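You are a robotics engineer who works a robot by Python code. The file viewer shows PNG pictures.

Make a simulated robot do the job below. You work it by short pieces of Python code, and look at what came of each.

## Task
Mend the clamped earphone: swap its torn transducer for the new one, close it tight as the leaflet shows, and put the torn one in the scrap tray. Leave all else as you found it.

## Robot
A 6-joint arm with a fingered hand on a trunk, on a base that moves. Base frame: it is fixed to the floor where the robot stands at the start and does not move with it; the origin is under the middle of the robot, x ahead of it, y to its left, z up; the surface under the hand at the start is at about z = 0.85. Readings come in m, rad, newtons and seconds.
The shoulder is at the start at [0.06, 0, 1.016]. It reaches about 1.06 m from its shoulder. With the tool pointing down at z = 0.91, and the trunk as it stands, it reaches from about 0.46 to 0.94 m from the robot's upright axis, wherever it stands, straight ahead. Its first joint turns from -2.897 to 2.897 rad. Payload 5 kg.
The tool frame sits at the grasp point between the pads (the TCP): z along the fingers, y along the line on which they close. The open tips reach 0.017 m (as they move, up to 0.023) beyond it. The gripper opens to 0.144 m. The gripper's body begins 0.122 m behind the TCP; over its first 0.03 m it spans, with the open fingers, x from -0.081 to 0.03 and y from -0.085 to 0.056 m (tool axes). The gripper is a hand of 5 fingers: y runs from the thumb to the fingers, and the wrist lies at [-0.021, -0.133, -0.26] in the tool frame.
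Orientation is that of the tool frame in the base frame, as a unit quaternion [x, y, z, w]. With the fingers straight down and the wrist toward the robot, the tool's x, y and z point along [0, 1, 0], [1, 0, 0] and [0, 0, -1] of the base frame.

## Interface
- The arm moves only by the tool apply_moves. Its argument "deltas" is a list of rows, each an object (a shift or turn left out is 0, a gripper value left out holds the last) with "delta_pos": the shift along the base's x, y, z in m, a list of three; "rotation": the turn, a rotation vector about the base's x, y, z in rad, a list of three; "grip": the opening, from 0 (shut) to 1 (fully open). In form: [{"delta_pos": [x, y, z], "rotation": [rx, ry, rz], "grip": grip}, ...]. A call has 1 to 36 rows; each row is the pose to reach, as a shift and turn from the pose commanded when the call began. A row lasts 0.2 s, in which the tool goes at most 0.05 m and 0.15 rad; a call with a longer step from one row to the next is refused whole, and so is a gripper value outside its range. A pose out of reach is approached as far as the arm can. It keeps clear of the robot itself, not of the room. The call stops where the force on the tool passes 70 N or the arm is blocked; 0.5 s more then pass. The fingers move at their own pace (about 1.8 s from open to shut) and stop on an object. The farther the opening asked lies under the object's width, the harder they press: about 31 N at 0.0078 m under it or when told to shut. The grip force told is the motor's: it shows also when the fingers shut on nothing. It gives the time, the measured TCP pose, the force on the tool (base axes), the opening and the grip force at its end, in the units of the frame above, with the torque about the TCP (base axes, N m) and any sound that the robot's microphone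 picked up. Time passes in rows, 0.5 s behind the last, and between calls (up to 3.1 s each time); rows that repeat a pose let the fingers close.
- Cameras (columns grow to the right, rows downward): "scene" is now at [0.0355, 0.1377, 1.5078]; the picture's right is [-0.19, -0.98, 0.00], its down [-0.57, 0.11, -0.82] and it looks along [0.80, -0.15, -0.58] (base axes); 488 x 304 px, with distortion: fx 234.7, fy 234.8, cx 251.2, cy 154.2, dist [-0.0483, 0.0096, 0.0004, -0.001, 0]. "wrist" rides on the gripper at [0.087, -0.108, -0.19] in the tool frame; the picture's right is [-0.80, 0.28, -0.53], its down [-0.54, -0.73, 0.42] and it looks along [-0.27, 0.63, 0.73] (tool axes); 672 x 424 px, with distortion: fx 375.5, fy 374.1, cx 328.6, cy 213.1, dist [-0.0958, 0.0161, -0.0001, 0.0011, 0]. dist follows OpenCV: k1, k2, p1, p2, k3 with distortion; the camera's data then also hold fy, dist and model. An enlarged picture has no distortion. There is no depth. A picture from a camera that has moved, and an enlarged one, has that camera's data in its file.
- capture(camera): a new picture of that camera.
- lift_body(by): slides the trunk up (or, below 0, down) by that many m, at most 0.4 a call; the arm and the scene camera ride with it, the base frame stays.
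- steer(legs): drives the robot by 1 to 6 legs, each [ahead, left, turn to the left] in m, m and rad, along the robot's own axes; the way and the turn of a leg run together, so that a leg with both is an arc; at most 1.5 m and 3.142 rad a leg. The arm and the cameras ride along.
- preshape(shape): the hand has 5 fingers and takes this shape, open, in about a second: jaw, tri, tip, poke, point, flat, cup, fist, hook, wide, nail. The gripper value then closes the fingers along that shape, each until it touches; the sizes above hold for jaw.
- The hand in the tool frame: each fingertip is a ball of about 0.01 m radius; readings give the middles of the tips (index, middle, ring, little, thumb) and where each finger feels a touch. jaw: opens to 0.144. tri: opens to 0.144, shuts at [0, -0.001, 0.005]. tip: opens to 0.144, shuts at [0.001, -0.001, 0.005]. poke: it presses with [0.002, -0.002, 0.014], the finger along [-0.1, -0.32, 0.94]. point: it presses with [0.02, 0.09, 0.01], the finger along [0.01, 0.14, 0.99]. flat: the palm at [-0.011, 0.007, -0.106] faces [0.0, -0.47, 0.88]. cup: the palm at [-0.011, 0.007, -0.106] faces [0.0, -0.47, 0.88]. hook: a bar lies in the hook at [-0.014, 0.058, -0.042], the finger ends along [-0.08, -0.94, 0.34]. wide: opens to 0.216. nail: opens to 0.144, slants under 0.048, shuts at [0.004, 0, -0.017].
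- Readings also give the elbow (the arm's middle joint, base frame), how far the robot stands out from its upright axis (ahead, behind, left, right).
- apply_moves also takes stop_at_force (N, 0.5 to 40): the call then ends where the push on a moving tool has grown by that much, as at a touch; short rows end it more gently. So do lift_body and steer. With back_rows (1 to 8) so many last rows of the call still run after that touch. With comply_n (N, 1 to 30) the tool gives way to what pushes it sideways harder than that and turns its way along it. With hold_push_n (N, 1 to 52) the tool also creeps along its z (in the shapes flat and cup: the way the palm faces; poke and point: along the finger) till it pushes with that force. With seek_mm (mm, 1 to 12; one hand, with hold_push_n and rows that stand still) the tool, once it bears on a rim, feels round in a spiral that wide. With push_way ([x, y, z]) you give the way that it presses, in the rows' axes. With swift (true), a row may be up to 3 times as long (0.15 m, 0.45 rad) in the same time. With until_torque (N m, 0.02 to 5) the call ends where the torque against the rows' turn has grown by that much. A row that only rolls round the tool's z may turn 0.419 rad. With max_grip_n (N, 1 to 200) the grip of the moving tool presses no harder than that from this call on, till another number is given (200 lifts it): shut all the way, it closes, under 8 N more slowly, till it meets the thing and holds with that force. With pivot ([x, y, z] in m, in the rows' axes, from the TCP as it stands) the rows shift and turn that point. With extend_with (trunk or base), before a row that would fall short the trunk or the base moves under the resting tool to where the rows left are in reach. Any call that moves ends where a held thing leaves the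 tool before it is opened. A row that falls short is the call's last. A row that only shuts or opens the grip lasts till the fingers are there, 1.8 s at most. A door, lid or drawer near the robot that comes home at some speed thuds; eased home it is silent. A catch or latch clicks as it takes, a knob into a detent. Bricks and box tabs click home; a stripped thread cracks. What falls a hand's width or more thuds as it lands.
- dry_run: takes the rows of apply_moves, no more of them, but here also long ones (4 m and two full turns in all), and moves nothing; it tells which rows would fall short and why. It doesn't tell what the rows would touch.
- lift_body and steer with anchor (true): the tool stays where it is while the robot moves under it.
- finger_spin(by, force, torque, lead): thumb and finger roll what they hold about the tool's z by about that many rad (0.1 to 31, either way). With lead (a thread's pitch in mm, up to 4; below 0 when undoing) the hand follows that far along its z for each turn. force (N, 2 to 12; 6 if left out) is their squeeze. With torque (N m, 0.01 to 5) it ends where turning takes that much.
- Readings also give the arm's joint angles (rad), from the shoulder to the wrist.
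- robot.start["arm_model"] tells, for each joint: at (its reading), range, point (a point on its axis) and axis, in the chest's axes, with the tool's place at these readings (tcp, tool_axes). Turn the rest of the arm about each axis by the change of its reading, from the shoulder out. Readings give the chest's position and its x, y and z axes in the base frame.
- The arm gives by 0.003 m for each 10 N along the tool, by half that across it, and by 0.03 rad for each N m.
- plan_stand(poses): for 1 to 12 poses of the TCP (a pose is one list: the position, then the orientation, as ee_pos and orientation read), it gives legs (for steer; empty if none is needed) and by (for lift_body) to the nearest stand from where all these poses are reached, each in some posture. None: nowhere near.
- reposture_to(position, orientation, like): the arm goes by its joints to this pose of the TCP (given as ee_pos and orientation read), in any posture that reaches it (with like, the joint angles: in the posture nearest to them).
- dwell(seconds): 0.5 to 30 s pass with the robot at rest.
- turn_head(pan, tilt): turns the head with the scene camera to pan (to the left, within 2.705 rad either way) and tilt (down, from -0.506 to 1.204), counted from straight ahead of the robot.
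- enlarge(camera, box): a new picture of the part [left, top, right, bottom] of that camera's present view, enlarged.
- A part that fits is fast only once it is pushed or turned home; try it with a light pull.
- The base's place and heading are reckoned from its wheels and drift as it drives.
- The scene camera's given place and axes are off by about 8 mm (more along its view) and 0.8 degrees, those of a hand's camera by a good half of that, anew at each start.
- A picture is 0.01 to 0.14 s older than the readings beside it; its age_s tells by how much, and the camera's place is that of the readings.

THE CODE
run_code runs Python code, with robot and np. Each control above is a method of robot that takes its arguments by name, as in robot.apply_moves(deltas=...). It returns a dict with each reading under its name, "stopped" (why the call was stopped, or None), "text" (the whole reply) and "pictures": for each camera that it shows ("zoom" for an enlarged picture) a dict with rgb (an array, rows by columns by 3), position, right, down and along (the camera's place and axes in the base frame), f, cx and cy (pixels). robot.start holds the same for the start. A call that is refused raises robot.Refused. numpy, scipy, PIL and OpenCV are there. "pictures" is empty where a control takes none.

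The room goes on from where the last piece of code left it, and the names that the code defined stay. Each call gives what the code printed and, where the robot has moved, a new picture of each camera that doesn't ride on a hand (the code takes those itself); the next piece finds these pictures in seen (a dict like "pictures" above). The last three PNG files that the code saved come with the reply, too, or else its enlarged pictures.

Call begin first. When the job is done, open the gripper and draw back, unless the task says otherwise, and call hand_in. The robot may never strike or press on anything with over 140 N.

Request:
begin()

```text
The code runs in /workdir/runs/start0.
t: 0.0
ee_pos: [0.5084, -0.1796, 1.0009]
orientation: [0.707, 0.707, 0.001, 0.0]
wrist_force: [-0.2, -0.9, 0.6]
torque: [0.01, -0.01, -0.01]
opening: 0.1434
grasp_force: 0.0
shape: jaw
fingertips: [[0.009, 0.0813, 0.0049], [-0.0158, 0.0821, 0.0055], [-0.0387, 0.0829, 0.0001], [-0.0611, 0.0795, -0.0259], [0.0003, -0.0827, 0.0032]]
joint angles: [0.569, -0.18, 0.0, 2.115, 0.304, 0.826, -1.096]
elbow: [0.0396, 0.0124, 1.3735]
trunk travel left (down, up): [-0.425, 0.165]
robot x, y, heading: [-0.0002, 0.0001, 0.002]
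stands out: [0.616, 0.319, 0.319, 0.319]
chest position: [0.0009, -0.0001, 1.0172]
chest axes: [[1.0, 0.0, -0.0004], [0.0, 1.0, 0.0], [0.0004, 0.0, 1.0]]
head pan, tilt: [-0.188, 0.613]
at 0 s; pictures: scene
```

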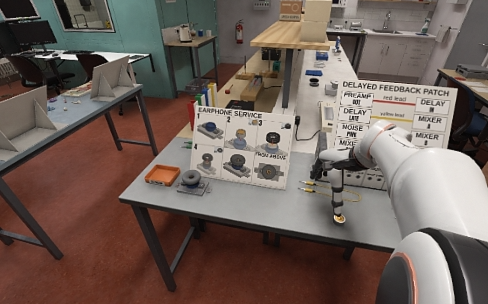

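```python
from PIL import Image
import cv2, json
def save(p,name,scale=1):
    im=Image.fromarray(np.asarray(p['rgb']).astype(np.uint8))
    if scale!=1: im=im.resize((int(im.width*scale),int(im.height*scale)),Image.LANCZOS)
    im.save(name)
print(robot.start.keys())
print(robot.start['arm_model'])
print({k:v for k,v in robot.start['pictures']['scene'].items() if k!='rgb'})
r=robot.enlarge(camera='scene',box=[185,100,300,195]); save(r['pictures']['zoom'],'a.png'); print(r['text']); print({k:v for k,v in r['pictures']['zoom'].items() if k!='rgb'}, r['pictures']['zoom']['rgb'].shape)
r=robot.enlarge(camera='scene',box=[135,145,225,205]); save(r['pictures']['zoom'],'b.png')
r=robot.enlarge(camera='scene',box=[285,160,395,235]); save(r['pictures']['zoom'],'c.png')
```

```text
dict_keys(['stopped', 'text', 't', 'ee_pos', 'orientation', 'wrist_force', 'torque', 'opening', 'grasp_force', 'shape', 'fingertips', 'joint angles', 'elbow', 'trunk travel left (down, up)', 'robot x, y, heading', 'stands out', 'chest position', 'chest axes', 'head pan, tilt', 'pictures', 'arm_model'])
{'at': [0.5681, -0.17942, 0.0, 2.11447, 0.30439, 0.82572, -1.09676], 'range': [[-2.86234, 2.86234], [-1.46608, 2.05949], [0.0, 0.0], [0.03491, 2.56563], [-2.86234, 2.86234], [-2.86234, 2.86234], [-3.00197, 3.00197]], 'point': [[0.0596, 0.0, -0.1714], [0.0596, 0.0, 0.0003], [0.0436, 0.0102, 0.1047], [0.0387, 0.0132, 0.3553], [0.1539, -0.0603, 0.3451], [0.3736, -0.2005, 0.2458], [0.4158, -0.2005, 0.1899]], 'axis': [[0.0004, 0.0, -1.0], [0.5381, 0.8429, 0.0002], [0.0, 0.0, 0.0], [0.5381, 0.8429, 0.0002], [0.7877, -0.5028, -0.356], [0.9164, 0.3951, 0.0646], [0.6022, -0.0001, -0.7984]], 'slides': [False, False, False, False, False, False, False], 'tcp': [0.5071, -0.1792, -0.0143], 'tool_axes': [[0.0001, 1.0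, 0.0], [1.0, -0.0001, 0.0004], [0.0004, 0.0, -1.0]]}
{'position': array([0.0355, 0.1377, 1.5078]), 'right': array([-1.868e-01, -9.824e-01,  1.000e-04]), 'down': array([-0.5651,  0.1074, -0.818 ]), 'along': array([ 0.8036, -0.1529, -0.5752]), 'f': 234.7, 'cx': 251.2, 'cy': 154.2, 'fy': 234.8, 'dist': array([-0.0483,  0.0096,  0.0004, -0.001 ,  0.    ]), 'model': 'radial', 'age_s': 0.036}
3.23 times; it has an f, cx and cy of its own
{'position': array([0.0355, 0.1377, 1.5078]), 'right': array([-1.868e-01, -9.824e-01,  1.000e-04]), 'down': array([-0.5651,  0.1074, -0.818 ]), 'along': array([ 0.8036, -0.1529, -0.5752]), 'f': 757.8, 'cx': 272.2, 'cy': 175.8, 'age_s': 0.036} (308, 488, 3)
at 0 s; pictures: a.png, b.png, c.png
```

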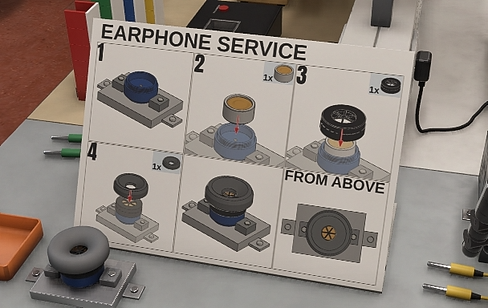

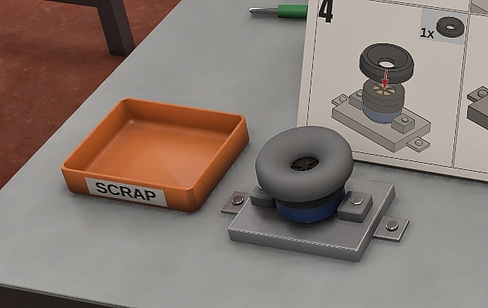

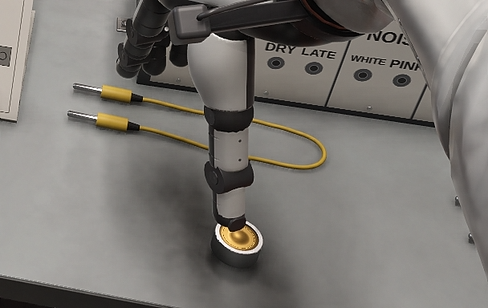

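```python
r=robot.enlarge(camera='scene',box=[218,110,298,155]); save(r['pictures']['zoom'],'a.png',2)
r=robot.enlarge(camera='scene',box=[195,140,285,190]); save(r['pictures']['zoom'],'b.png',2)
r=robot.capture(camera='wrist'); save(r['pictures']['wrist'],'c.png',1.5); print(r['text']); print({k:v for k,v in r['pictures']['wrist'].items() if k!='rgb'})
```

```text
taken
{'position': array([ 0.3983, -0.0918,  1.191 ]), 'right': array([ 0.2842, -0.7962,  0.5341]), 'down': array([-0.7263, -0.5424, -0.4221]), 'along': array([ 0.6259, -0.268 , -0.7325]), 'f': 375.5, 'cx': 328.6, 'cy': 213.1, 'fy': 374.1, 'dist': array([-0.0958,  0.0161, -0.0001,  0.0011,  0.    ]), 'model': 'radial', 'age_s': 0.051}
at 0 s; pictures: a.png, b.png, c.png
```

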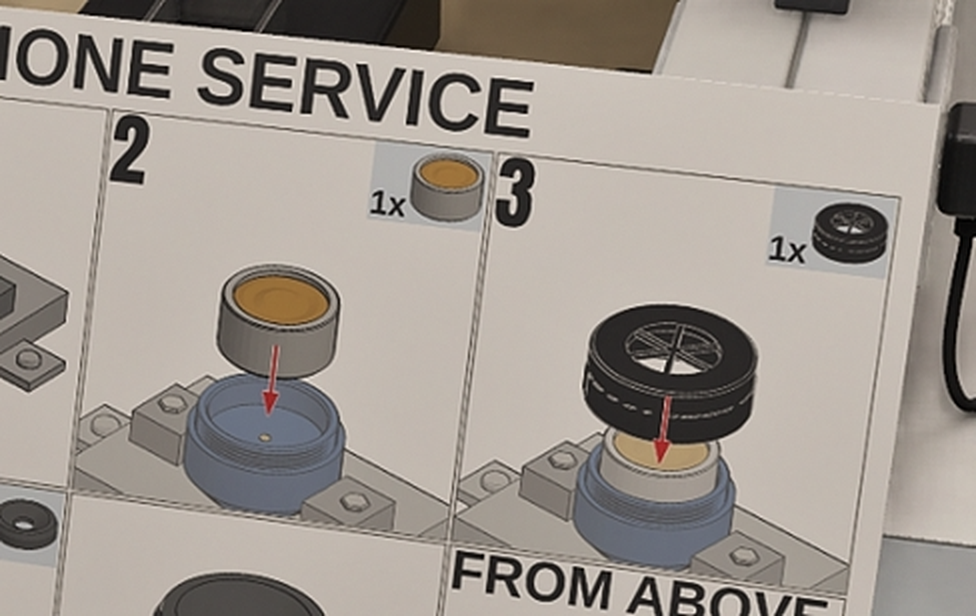

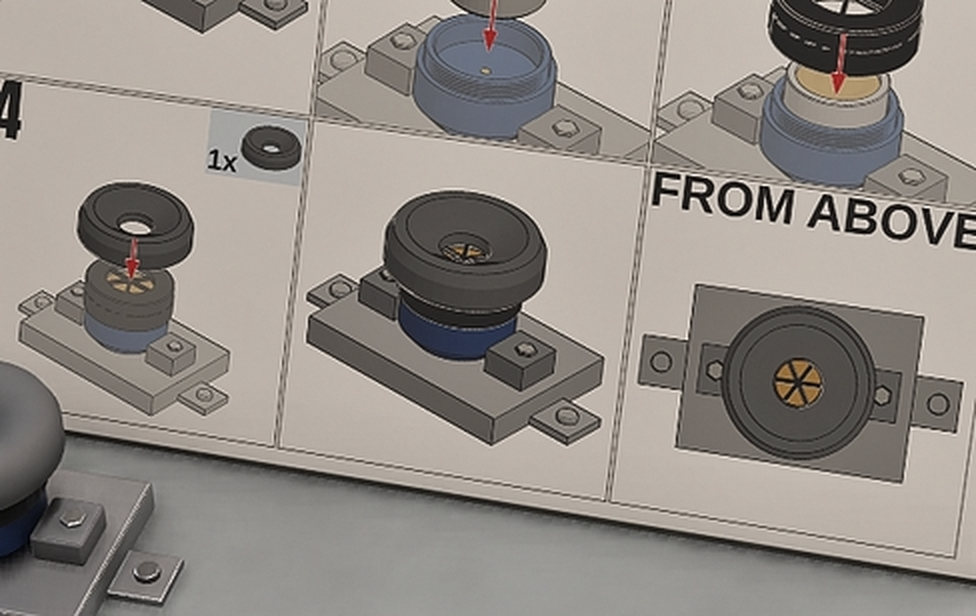

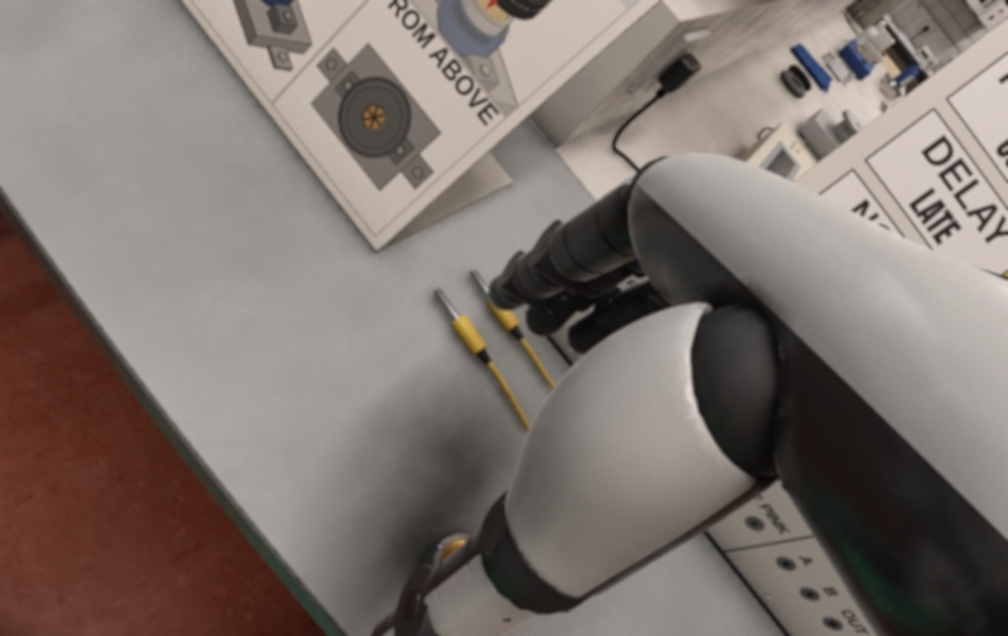

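```python
from scipy.spatial.transform import Rotation as Rot
np.set_printoptions(precision=4,suppress=True,linewidth=150)
def ray(p,u,v):
    fx=p['f']; fy=p.get('fy',fx)
    if p.get('dist') is not None:
        K=np.array([[fx,0,p['cx']],[0,fy,p['cy']],[0,0,1.]])
        x,y=cv2.undistortPoints(np.array([[[u,v]]],float),K,np.array(p['dist'],float))[0,0]
    else: x,y=(u-p['cx'])/fx,(v-p['cy'])/fy
    d=np.array(p['along'])+x*np.array(p['right'])+y*np.array(p['down'])
    return np.array(p['position']),d/np.linalg.norm(d)
def onz(p,u,v,z):
    o,d=ray(p,u,v); return o+d*(z-o[2])/d[2]
def proj(p,X):
    X=np.atleast_2d(X)-np.array(p['position'])
    c=np.stack([X@np.array(p['right']),X@np.array(p['down']),X@np.array(p['along'])],1)
    fx=p['f']; fy=p.get('fy',fx)
    K=np.array([[fx,0,p['cx']],[0,fy,p['cy']],[0,0,1.]])
    d=np.array(p['dist'],float) if p.get('dist') is not None else np.zeros(5)
    return cv2.projectPoints(c,np.zeros(3),np.zeros(3),K,d)[0][:,0]
def tri(obs):
    A=np.zeros((3,3));b=np.zeros(3)
    for p,u,v in obs:
        o,d=ray(p,u,v);M=np.eye(3)-np.outer(d,d);A+=M;b+=M@o
    X=np.linalg.solve(A,b)
    return X,[float(np.linalg.norm(np.cross(X-ray(p,u,v)[0],ray(p,u,v)[1]))) for p,u,v in obs]
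s0=robot.start['pictures']['scene']
for n,(u,v,z) in dict(ear=(191,177,0.905),plate=(193,187,.862),tray=(163,174,.86),new=(339,218,.865),tblFL=(119,197,.85),tblFR=(395,249,.85),tblBL=(175,138,.85),leafBL=(190,173,.85),leafBR=(286,190,.85)).items():
    print(n,onz(s0,u,v,z))
z1=robot.enlarge(camera='scene',box=[165,160,220,200])['pictures']['zoom']; save(z1,'a.png',2)
z2=robot.enlarge(camera='scene',box=[315,200,365,235])['pictures']['zoom']; save(z2,'b.png',2)
save(s0,'c.png',2.5)
```

```text
ear [0.7688 0.2392 0.905 ]
plate [0.7572 0.2374 0.862 ]
tray [0.8659 0.3664 0.86  ]
new [ 0.4999 -0.2602  0.865 ]
tblFL [0.7652 0.5255 0.85  ]
tblFR [ 0.361  -0.3853  0.85  ]
tblBL [1.182  0.3407 0.85  ]
leafBL [0.8639 0.2533 0.85  ]
leafBR [ 0.6832 -0.1277  0.85  ]
at 0 s; pictures: a.png, b.png, c.png
```

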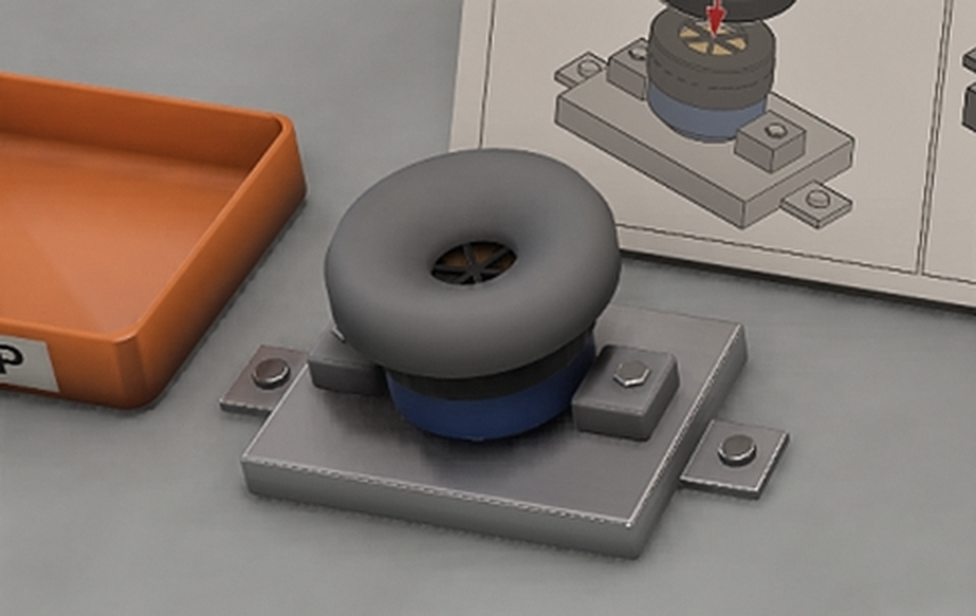

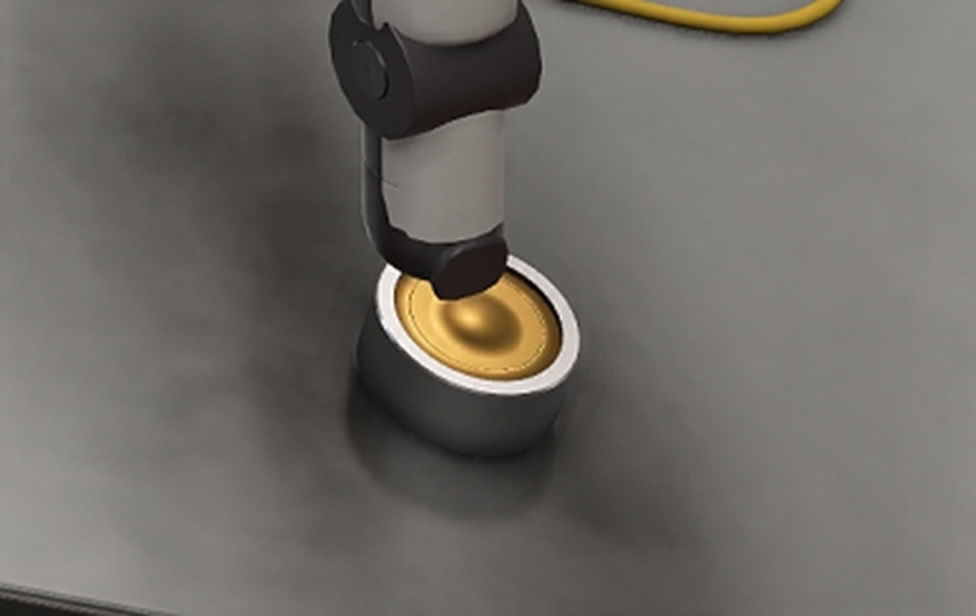

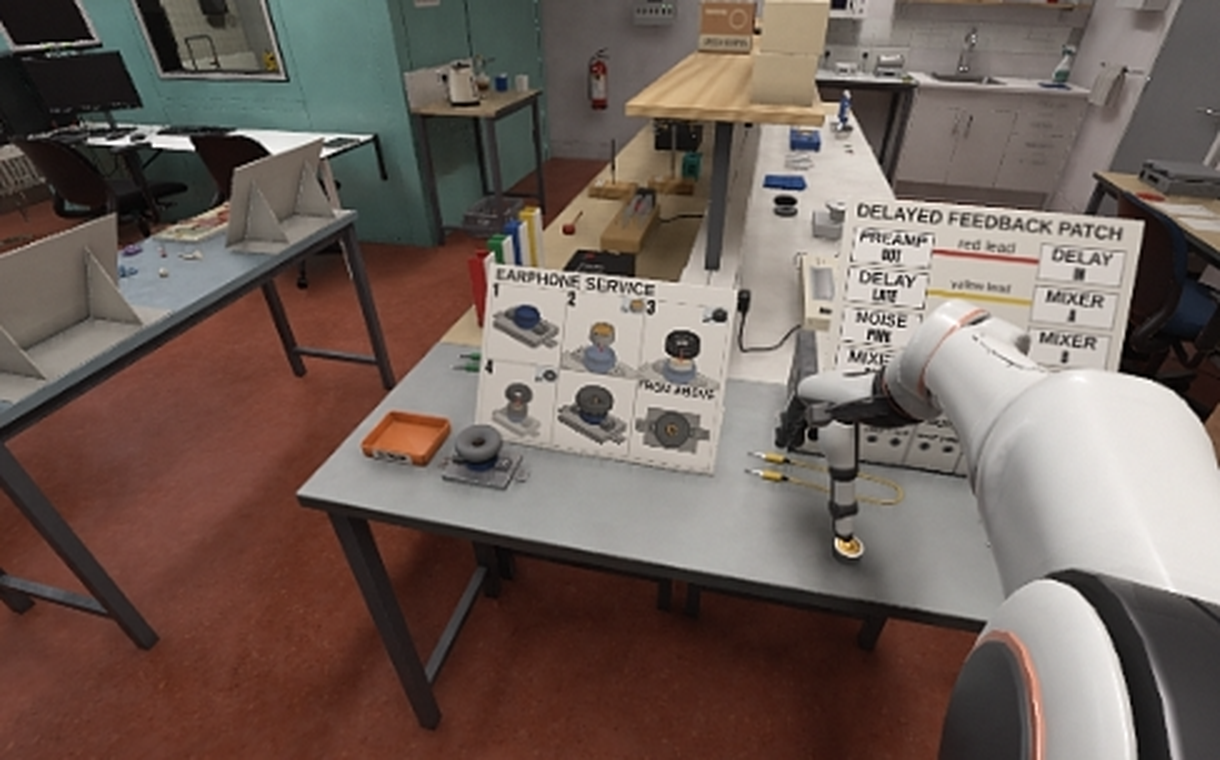

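```python
r=robot.turn_head(pan=1.0,tilt=0.95); print(r['text']); print(r['pictures'].keys())
p=robot.capture(camera='scene')['pictures']['scene']; save(p,'a.png',2); pL=p
r=robot.turn_head(pan=0.3,tilt=1.1)
p=robot.capture(camera='scene')['pictures']['scene']; save(p,'b.png',2); pD=p
print({k:v for k,v in pL.items() if k!='rgb'});print({k:v for k,v in pD.items() if k!='rgb'})
```

```text
t: 1.8
ee_pos: [0.5084, -0.1795, 1.0009]
orientation: [0.707, 0.707, 0.001, 0.0]
wrist_force: [-0.6, -0.6, -0.3]
torque: [-0.03, -0.04, -0.02]
opening: 0.1434
grasp_force: 0.1
shape: jaw
fingertips: [[0.009, 0.0813, 0.0049], [-0.0158, 0.0821, 0.0055], [-0.0387, 0.0829, 0.0001], [-0.0611, 0.0795, -0.0259], [0.0003, -0.0827, 0.0032]]
joint angles: [0.569, -0.18, 0.0, 2.115, 0.304, 0.826, -1.096]
elbow: [0.0396, 0.0124, 1.3735]
trunk travel left (down, up): [-0.425, 0.165]
robot x, y, heading: [-0.0002, 0.0001, 0.002]
stands out: [0.616, 0.319, 0.319, 0.319]
chest position: [0.0009, -0.0001, 1.0172]
chest axes: [[1.0, 0.0, -0.0004], [0.0, 1.0, 0.0], [0.0004, 0.0, 1.0]]
head pan, tilt: [1.0, 0.949]
dict_keys([])
{'position': array([-0.0168,  0.2221,  1.478 ]), 'right': array([ 0.8411, -0.5409, -0.0003]), 'down': array([-0.4402, -0.684 , -0.5817]), 'along': array([ 0.3144,  0.4894, -0.8134]), 'f': 234.7, 'cx': 251.2, 'cy': 154.2, 'fy': 234.8, 'dist': array([-0.0483,  0.0096,  0.0004, -0.001 ,  0.    ]), 'model': 'radial', 'age_s': 0.031}
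{'position': array([0.0055, 0.1759, 1.4671]), 'right': array([ 0.2965, -0.955 , -0.0001]), 'down': array([-0.8507, -0.2641, -0.4545]), 'along': array([ 0.434 ,  0.1349, -0.8908]), 'f': 234.7, 'cx': 251.2, 'cy': 154.2, 'fy': 234.8, 'dist': array([-0.0483,  0.0096,  0.0004, -0.001 ,  0.    ]), 'model': 'radial', 'age_s': 0.039}
at 3 s; pictures: scene, a.png, b.png
```

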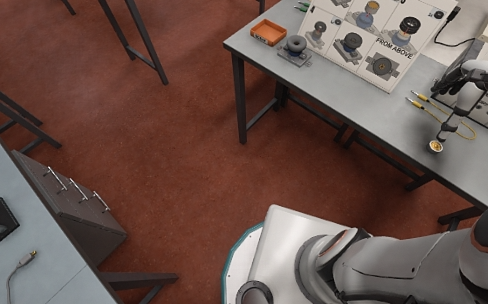

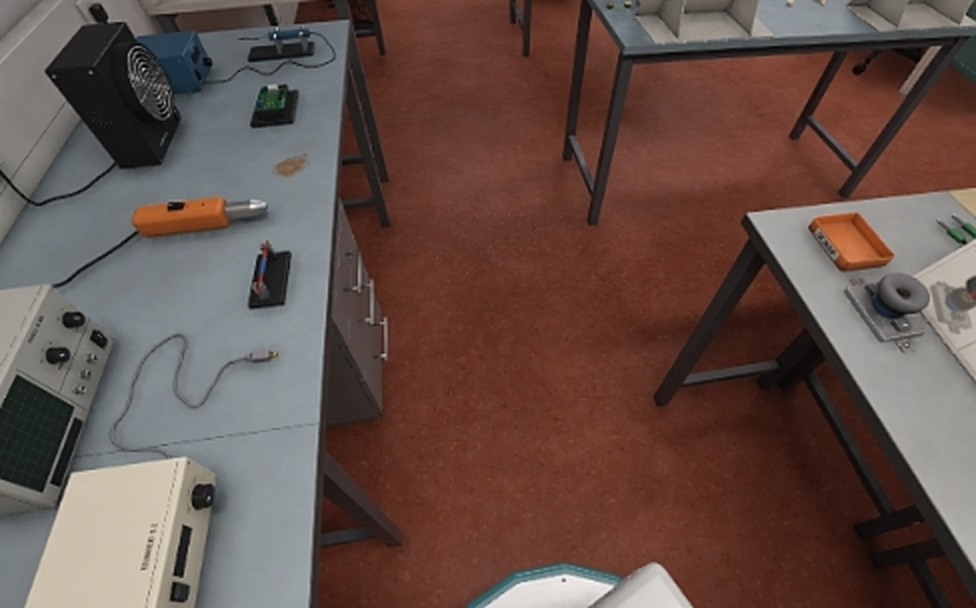

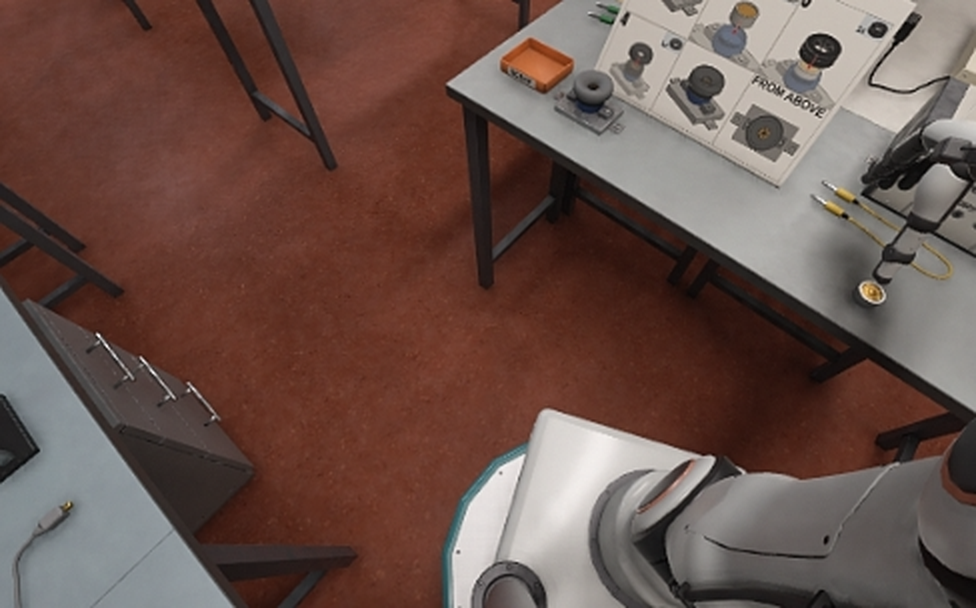

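```python
th=np.radians(-23.9)
U=np.array([np.cos(th),np.sin(th),0]);V=np.array([-np.sin(th),np.cos(th),0])
def uv(X): return np.array([X@U,X@V,X[2]])
for n,(u,v,z) in dict(b1=(310/2,600/2,.85),b2=(347/2,20/2,.85),leg=(400/2,545/2,0),dr=(382/2,415/2,0),tFL=(746/2,214/2,.85),tF=(975/2,565/2,.85),legT=(662/2,403/2,0)).items():
    print(n,uv(onz(pL,u,v,z)))
for n,(u,v,z) in dict(tFL=(447/2,85/2,.85),tF=(975/2,420/2,.85),new=(871/2,291/2,.87),ear=(594/2,85/2,.915)).items():
    print(n,uv(onz(pD,u,v,z)))
```

```text
b1 [-0.3201  0.2644  0.85  ]
b2 [-0.3381  1.7827  0.85  ]
leg [-0.3622  0.4605  0.    ]
dr [-0.4084  0.8698  0.    ]
tFL [0.4697 0.791  0.85  ]
tF [0.4784 0.1682 0.85  ]
legT [0.5333 0.7657 0.    ]
tFL [0.4724 0.7792 0.85  ]
tF [ 0.4688 -0.2314  0.85  ]
new [ 0.5495 -0.0338  0.87  ]
ear [0.588  0.5187 0.915 ]
at 3 s; pictures: none, as the robot has not moved
```

```python
S={}
def upd(r):
    S['r']=r; S['p']=np.array(r['ee_pos']); S['R']=Rot.from_quat(r['orientation']); return r
def brief(r,extra=False):
    print('t',r['t'],'stopped',r['stopped'],'pos',r['ee_pos'],'q',r['orientation'],'F',r['wrist_force'],'T',r['torque'],'open',r['opening'],'gf',r['grasp_force'],'j',r['joint angles'])
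    known=('t:','ee_pos','orientation','wrist_force','torque:','opening','grasp_force','shape','fingertips','joint angles','elbow','trunk travel','robot x','stands out','chest ','head pan')
    for l in r['text'].split('\n'):
        if not l.startswith(known) or (extra and l.startswith('fingertips')): print('   |',l)
r=upd(robot.apply_moves(deltas=[{'delta_pos':[-0.03*i/5,0,0.11*i/5]} for i in range(1,6)]));brief(r); print(r['text']); print(r['pictures'].keys())
r=upd(robot.steer(legs=[[0.045,-0.02,0],[0.101,0.2286,0]]));print(r['text'])
r=robot.turn_head(pan=-0.25,tilt=0.8)
```

```text
t 4.7 stopped None pos [0.4769, -0.1805, 1.1111] q [0.707, 0.707, 0.001, 0.001] F [-0.3, -0.7, 0.3] T [0.03, 0.0, 0.0] open 0.1434 gf 0.0 j [0.616, -0.295, 0.0, 1.948, 0.119, 1.15, -1.079]
   | joints allow a turn about the tool's z of: [2.618, -1.396]
t: 4.7
ee_pos: [0.4769, -0.1805, 1.1111]
orientation: [0.707, 0.707, 0.001, 0.001]
wrist_force: [-0.3, -0.7, 0.3]
torque: [0.03, 0.0, 0.0]
opening: 0.1434
grasp_force: 0.0
shape: jaw
fingertips: [[0.009, 0.0813, 0.0049], [-0.0158, 0.0821, 0.0055], [-0.0387, 0.0829, 0.0001], [-0.0611, 0.0795, -0.0259], [0.0003, -0.0827, 0.0032]]
joint angles: [0.616, -0.295, 0.0, 1.948, 0.119, 1.15, -1.079]
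elbow: [0.0079, 0.0361, 1.3677]
joints allow a turn about the tool's z of: [2.618, -1.396]
trunk travel left (down, up): [-0.425, 0.165]
robot x, y, heading: [-0.0002, 0.0001, 0.002]
stands out: [0.585, 0.319, 0.319, 0.319]
chest position: [0.0007, -0.0, 1.0171]
chest axes: [[1.0, 0.0, -0.0002], [0.0, 1.0, -0.0001], [0.0002, 0.0001, 1.0]]
head pan, tilt: [0.3, 1.098]
dict_keys([])
t: 7.0
ee_pos: [0.6212, 0.0294, 1.111]
orientation: [0.706, 0.708, 0.0, 0.0]
wrist_force: [-1.0, -0.1, -0.7]
torque: [0.05, -0.03, 0.03]
opening: 0.144
grasp_force: 0.1
shape: jaw
fingertips: [[0.009, 0.0813, 0.0049], [-0.0158, 0.0821, 0.0055], [-0.0387, 0.0829, 0.0001], [-0.0605, 0.0797, -0.0264], [0.0003, -0.0827, 0.0032]]
joint angles: [0.614, -0.293, 0.0, 1.944, 0.115, 1.152, -1.077]
elbow: [0.1464, 0.2467, 1.3627]
trunk travel left (down, up): [-0.425, 0.165]
robot x, y, heading: [0.1424, 0.2047, 0.004]
stands out: [0.585, 0.319, 0.319, 0.319]
chest position: [0.1436, 0.208, 1.0162]
chest axes: [[1.0, 0.0018, -0.0001], [-0.0018, 1.0, 0.0004], [0.0001, -0.0004, 1.0]]
head pan, tilt: [0.3, 1.098]
at 8 s; pictures: scene
```

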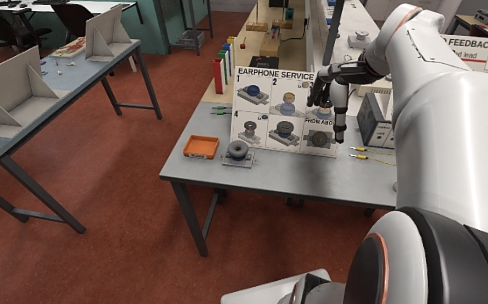

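```python
s1=seen['scene'];print({k:v for k,v in s1.items() if k!='rgb'})
z3=robot.enlarge(camera='scene',box=[208,132,268,172])['pictures']['zoom']; save(z3,'a.png',2)
z4=robot.enlarge(camera='scene',box=[225,65,335,135])['pictures']['zoom']; save(z4,'b.png',2)
w=robot.capture(camera='wrist')['pictures']['wrist']; save(w,'c.png',1.5)
```

```text
{'position': array([0.1689, 0.3427, 1.4906]), 'right': array([-0.2444, -0.9697,  0.0001]), 'down': array([-0.6949,  0.1751, -0.6975]), 'along': array([ 0.6763, -0.1706, -0.7166]), 'f': 234.7, 'cx': 251.2, 'cy': 154.2, 'fy': 234.8, 'dist': array([-0.0483,  0.0096,  0.0004, -0.001 ,  0.    ]), 'model': 'radial', 'age_s': 0.046}
at 8 s; pictures: a.png, b.png, c.png
```

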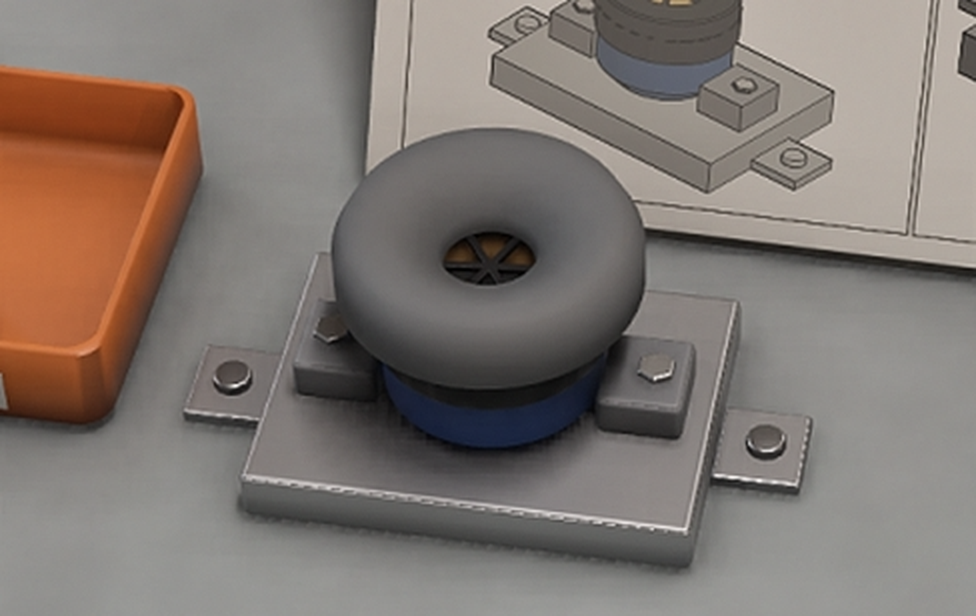

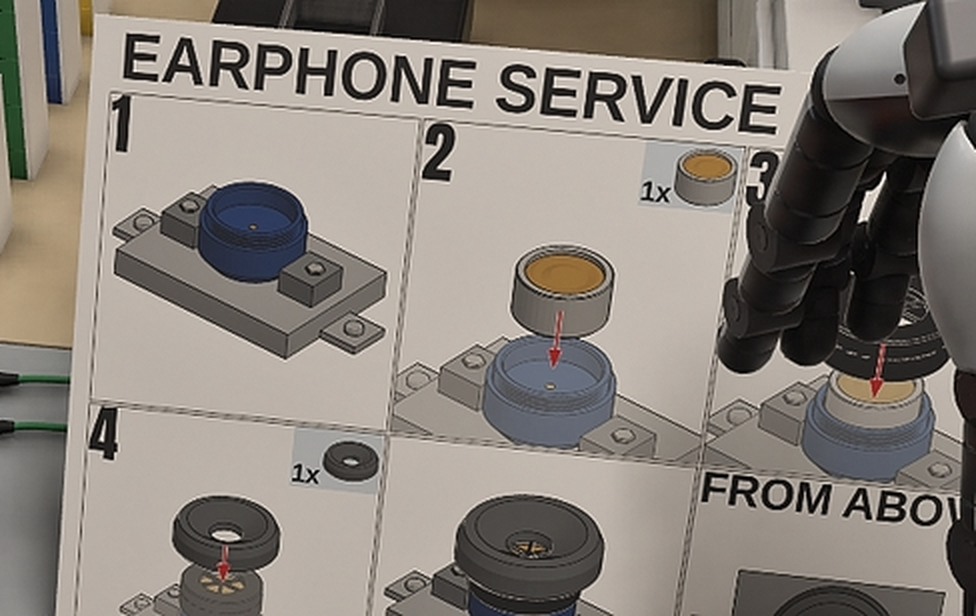

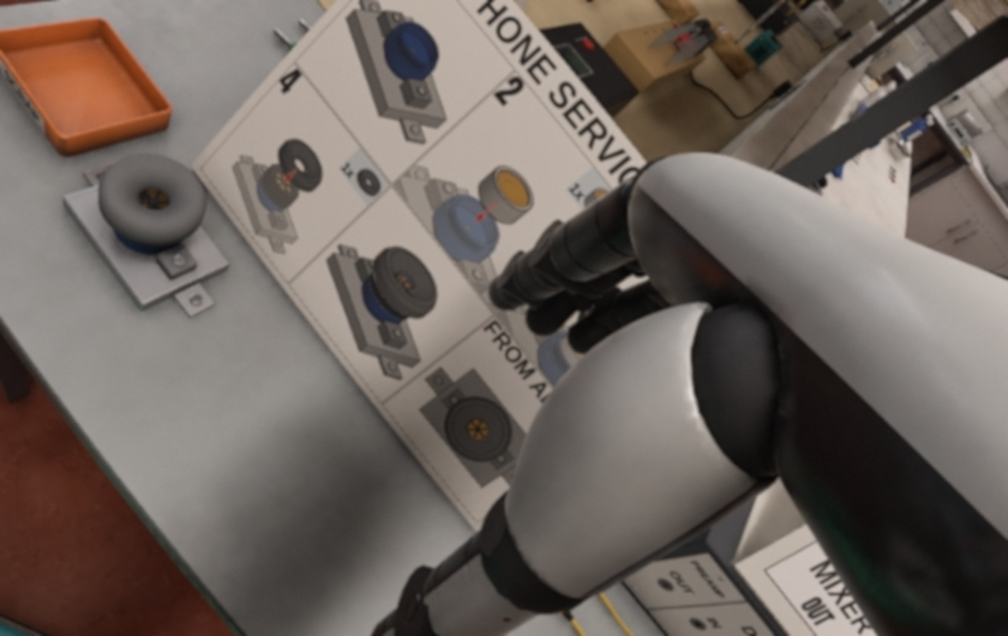

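```python
R0=Rot.from_matrix(np.array([[0,1,0],[1,0,0],[0,0,-1.]]).T)
def Ry(yaw_deg): return Rot.from_euler('z',yaw_deg,degrees=True)*R0
def rows_to(p,R=None,step=0.03,rstep=0.1,grip=None,nmin=1,hold=0):
    dp=np.array(p,float)-S['p']; rv=np.zeros(3) if R is None else (R*S['R'].inv()).as_rotvec()
    n=int(max(nmin,np.ceil(np.linalg.norm(dp)/step),np.ceil(np.linalg.norm(rv)/rstep)))
    rows=[]
    for i in list(range(1,n+1))+[n]*hold:
        d={'delta_pos':(dp*i/n).tolist(),'rotation':(rv*i/n).tolist()}
        if grip is not None: d['grip']=grip
        rows.append(d)
    return rows
def go(p,R=None,step=0.03,rstep=0.1,grip=None,nmin=1,hold=0,quiet=False,**kw):
    rows=rows_to(p,R,step,rstep,grip,nmin,hold)
    assert len(rows)<=36,len(rows)
    r=upd(robot.apply_moves(deltas=rows,**kw))
    if not quiet or r['stopped']: brief(r)
    return r
def rel(dp,n=1,grip=None,hold=0,rv=(0,0,0),quiet=False,**kw):
    rows=[]
    for i in list(range(1,n+1))+[n]*hold:
        d={'delta_pos':(np.array(dp,float)*i/n).tolist(),'rotation':(np.array(rv,float)*i/n).tolist()}
        if grip is not None: d['grip']=grip
        rows.append(d)
    r=upd(robot.apply_moves(deltas=rows,**kw))
    if not quiet or r['stopped']: brief(r)
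    return r
def cap(cam):
    p=robot.capture(camera=cam)['pictures'][cam]; p['tcp']=S['p'].copy(); p['R']=S['R']; return p
def zoom(cam,X,half):
    p=cap(cam); u,v=proj(p,X)[0]; H,W=p['rgb'].shape[:2]
    hw=half; hh=half*H/W
    u=min(max(u,hw),W-hw); v=min(max(v,hh),H-hh)
    z=robot.enlarge(camera=cam,box=[int(u-hw),int(v-hh),int(u+hw),int(v+hh)])['pictures']['zoom']; z['tcp']=S['p'].copy(); z['R']=S['R']; z['cam']=cam
    return z
print(tri([(z1,737/2,450/2),(z3,767/2,440/2)]))
print(tri([(z3,767/2,440/2),(w,196/1.5,300/1.5)]))
print(tri([(z3,655/2,367/2),(w,176/1.5,260/1.5)]))
print(tri([(z3,489/2,268/2),(w,153/1.5,199/1.5)]))
print('plate corner',tri([(z3,687/2,531/2),(w,141/1.5,303/1.5)]))
print('leaf TL',tri([(s0,487/2.5,262/2.5),(z4,95/2,15/2)]))
print(onz(z3,232/2,375/2,.857),onz(z3,767/2,440/2,.857))
```

```text
(array([0.7418, 0.1785, 0.8489]), [0.003231259644320439, 0.0032312596443204848])
(array([0.7136, 0.1905, 0.8812]), [0.00412336320482683, 0.0041233632048268435])
(array([0.72  , 0.2151, 0.9056]), [0.004169654617507627, 0.004169654617507759])
(array([0.737 , 0.2488, 0.9299]), [0.004744389701260693, 0.004744389701260858])
plate corner (array([0.6852, 0.2167, 0.8885]), [0.0043085557059772085, 0.004308555705977213])
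leaf TL (array([0.9748, 0.1983, 1.113 ]), [0.004211078566214152, 0.004211078566214331])
[0.7832 0.3027 0.857 ] [0.7307 0.1823 0.857 ]
at 8 s; pictures: none, as the robot has not moved
```

```python
E=np.array([0.755,0.24,0.89])
W={}
go([0.66,0.15,1.02],Ry(0))
W['A']=zoom('wrist',E,110); save(W['A'],'a.png',1.5)
go([0.70,0.24,1.02],Ry(-40))
W['B']=zoom('wrist',E,110); save(W['B'],'b.png',1.5)
go([0.72,0.24,1.02],Ry(35))
W['C']=zoom('wrist',E,110); save(W['C'],'c.png',1.5)
```

```text
t 10.1 stopped None pos [0.6606, 0.151, 1.02] q [0.707, 0.707, -0.002, 0.0] F [-0.1, 0.0, 0.9] T [-0.04, -0.02, 0.02] open 0.144 gf 0.0 j [0.239, -0.311, 0.0, 2.18, 0.033, 0.761, -0.578]
   | joints allow a turn about the tool's z of: [4.014, -1.92]
t 12.0 stopped None pos [0.6994, 0.2399, 1.0191] q [0.908, 0.419, 0.001, -0.001] F [0.3, 0.5, -0.2] T [-0.02, 0.03, 0.01] open 0.144 gf 0.1 j [-0.258, -0.136, 0.0, 2.026, -0.953, 1.119, 0.967]
   | joints allow a turn about the tool's z of: [2.094, -2.793]
t 15.8 stopped None pos [0.7201, 0.2401, 1.0217] q [0.458, 0.889, 0.004, 0.003] F [-0.6, -0.2, -0.4] T [0.0, 0.01, -0.02] open 0.144 gf 0.1 j [0.157, -0.052, 0.0, 1.941, 0.339, 0.991, -1.353]
   | joints allow a turn about the tool's z of: [3.316, -1.396]
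at 16 s; pictures: scene, a.png, b.png, c.png
```

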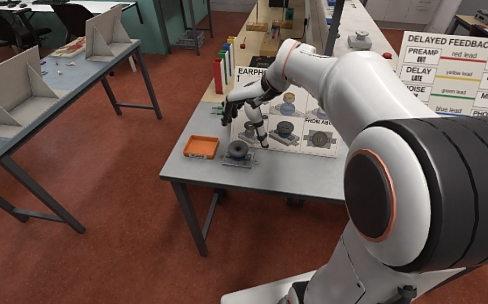

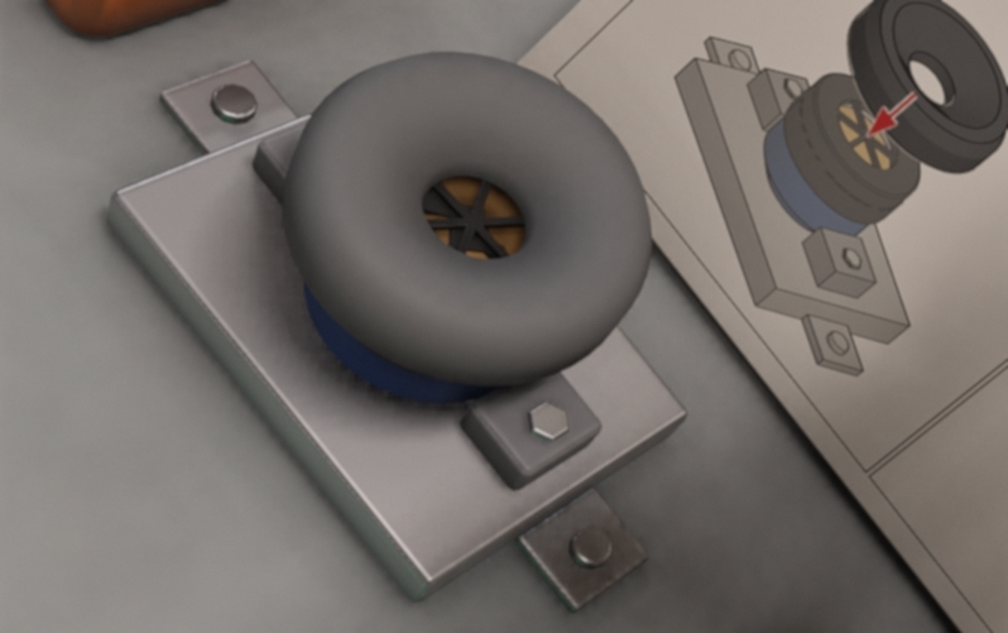

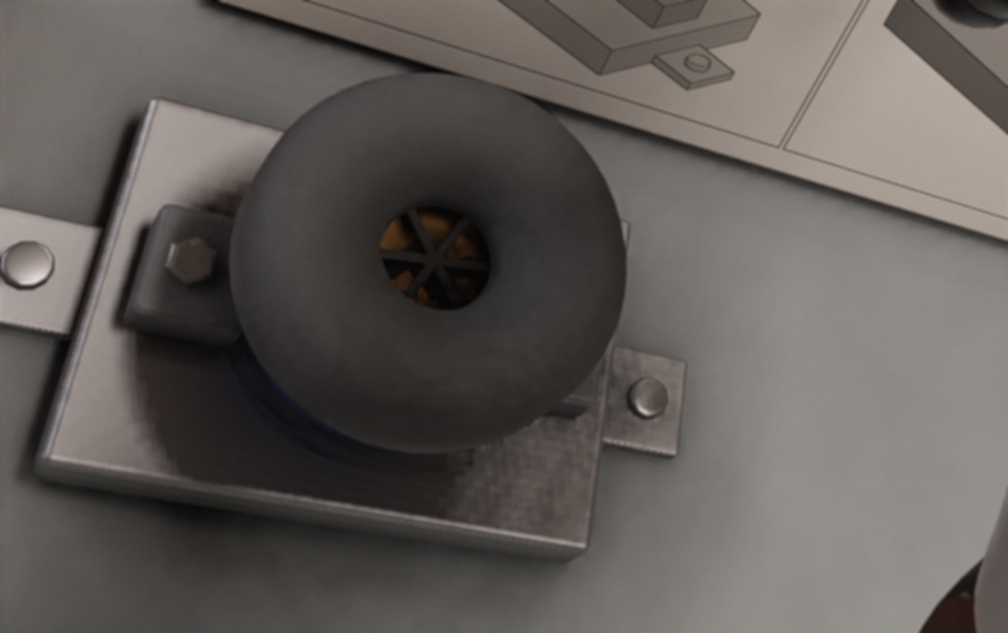

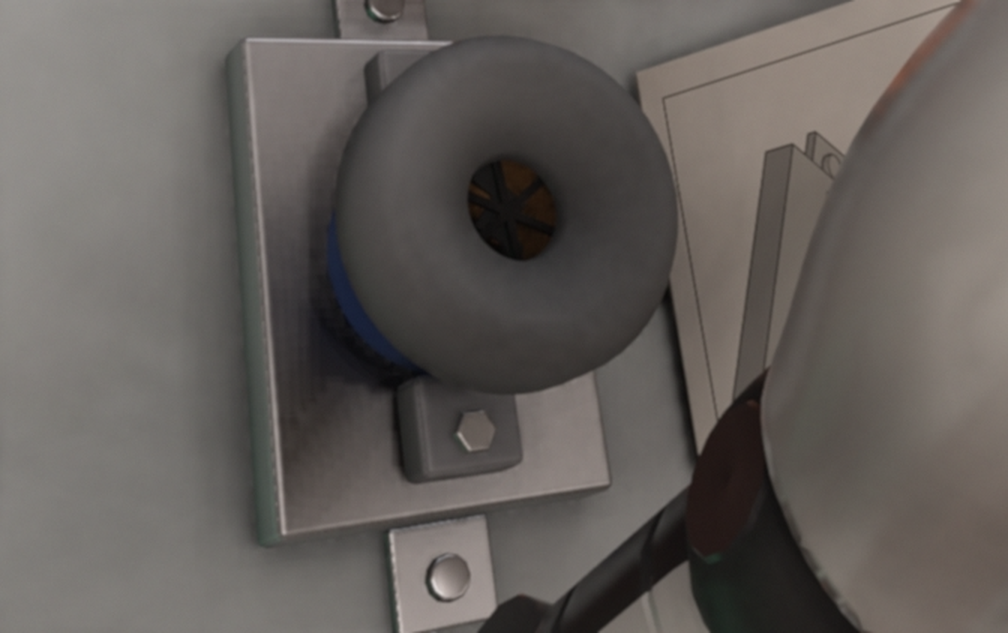

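```python
go([0.68,0.24,1.05],Ry(0),quiet=True)
go([0.66,0.20,1.04],Ry(-70))
W['D']=zoom('wrist',E,115); save(W['D'],'a.png',1.5)
go([0.70,0.20,1.0],Rot.from_euler('y',-25,degrees=True)*Ry(-10))
W['E']=zoom('wrist',E,130); save(W['E'],'b.png',1.5)
go([0.68,0.14,1.02],Rot.from_euler('x',28,degrees=True)*Ry(10))
W['F']=zoom('wrist',E,115); save(W['F'],'c.png',1.5)
```

```text
t 20.7 stopped None pos [0.6609, 0.201, 1.0392] q [0.984, 0.177, -0.002, -0.001] F [-0.6, 0.2, 0.1] T [-0.02, -0.05, -0.03] open 0.144 gf 0.0 j [-0.271, -0.108, 0.0, 1.948, -1.126, 1.56, 1.21]
   | joints allow a turn about the tool's z of: [2.793, -3.142]
t 24.6 stopped None pos [0.6986, 0.1997, 0.9996] q [0.75, 0.626, 0.165, 0.139] F [-0.3, 0.0, -0.8] T [0.01, 0.0, 0.0] open 0.144 gf 0.0 j [0.023, -0.417, 0.0, 2.527, -2.021, 0.113, 2.098]
   | joints allow a turn about the tool's z of: [3.665, 0.0]
t 26.5 stopped None pos [0.6815, 0.1399, 1.0217] q [0.62, 0.746, 0.185, -0.155] F [0.0, 0.0, 0.3] T [-0.08, -0.08, 0.05] open 0.144 gf 0.0 j [0.585, -0.017, 0.0, 2.033, -1.824, -1.243, 2.405]
   | joints allow a turn about the tool's z of: [0.349, -1.92]
at 27 s; pictures: scene, a.png, b.png, c.png
```

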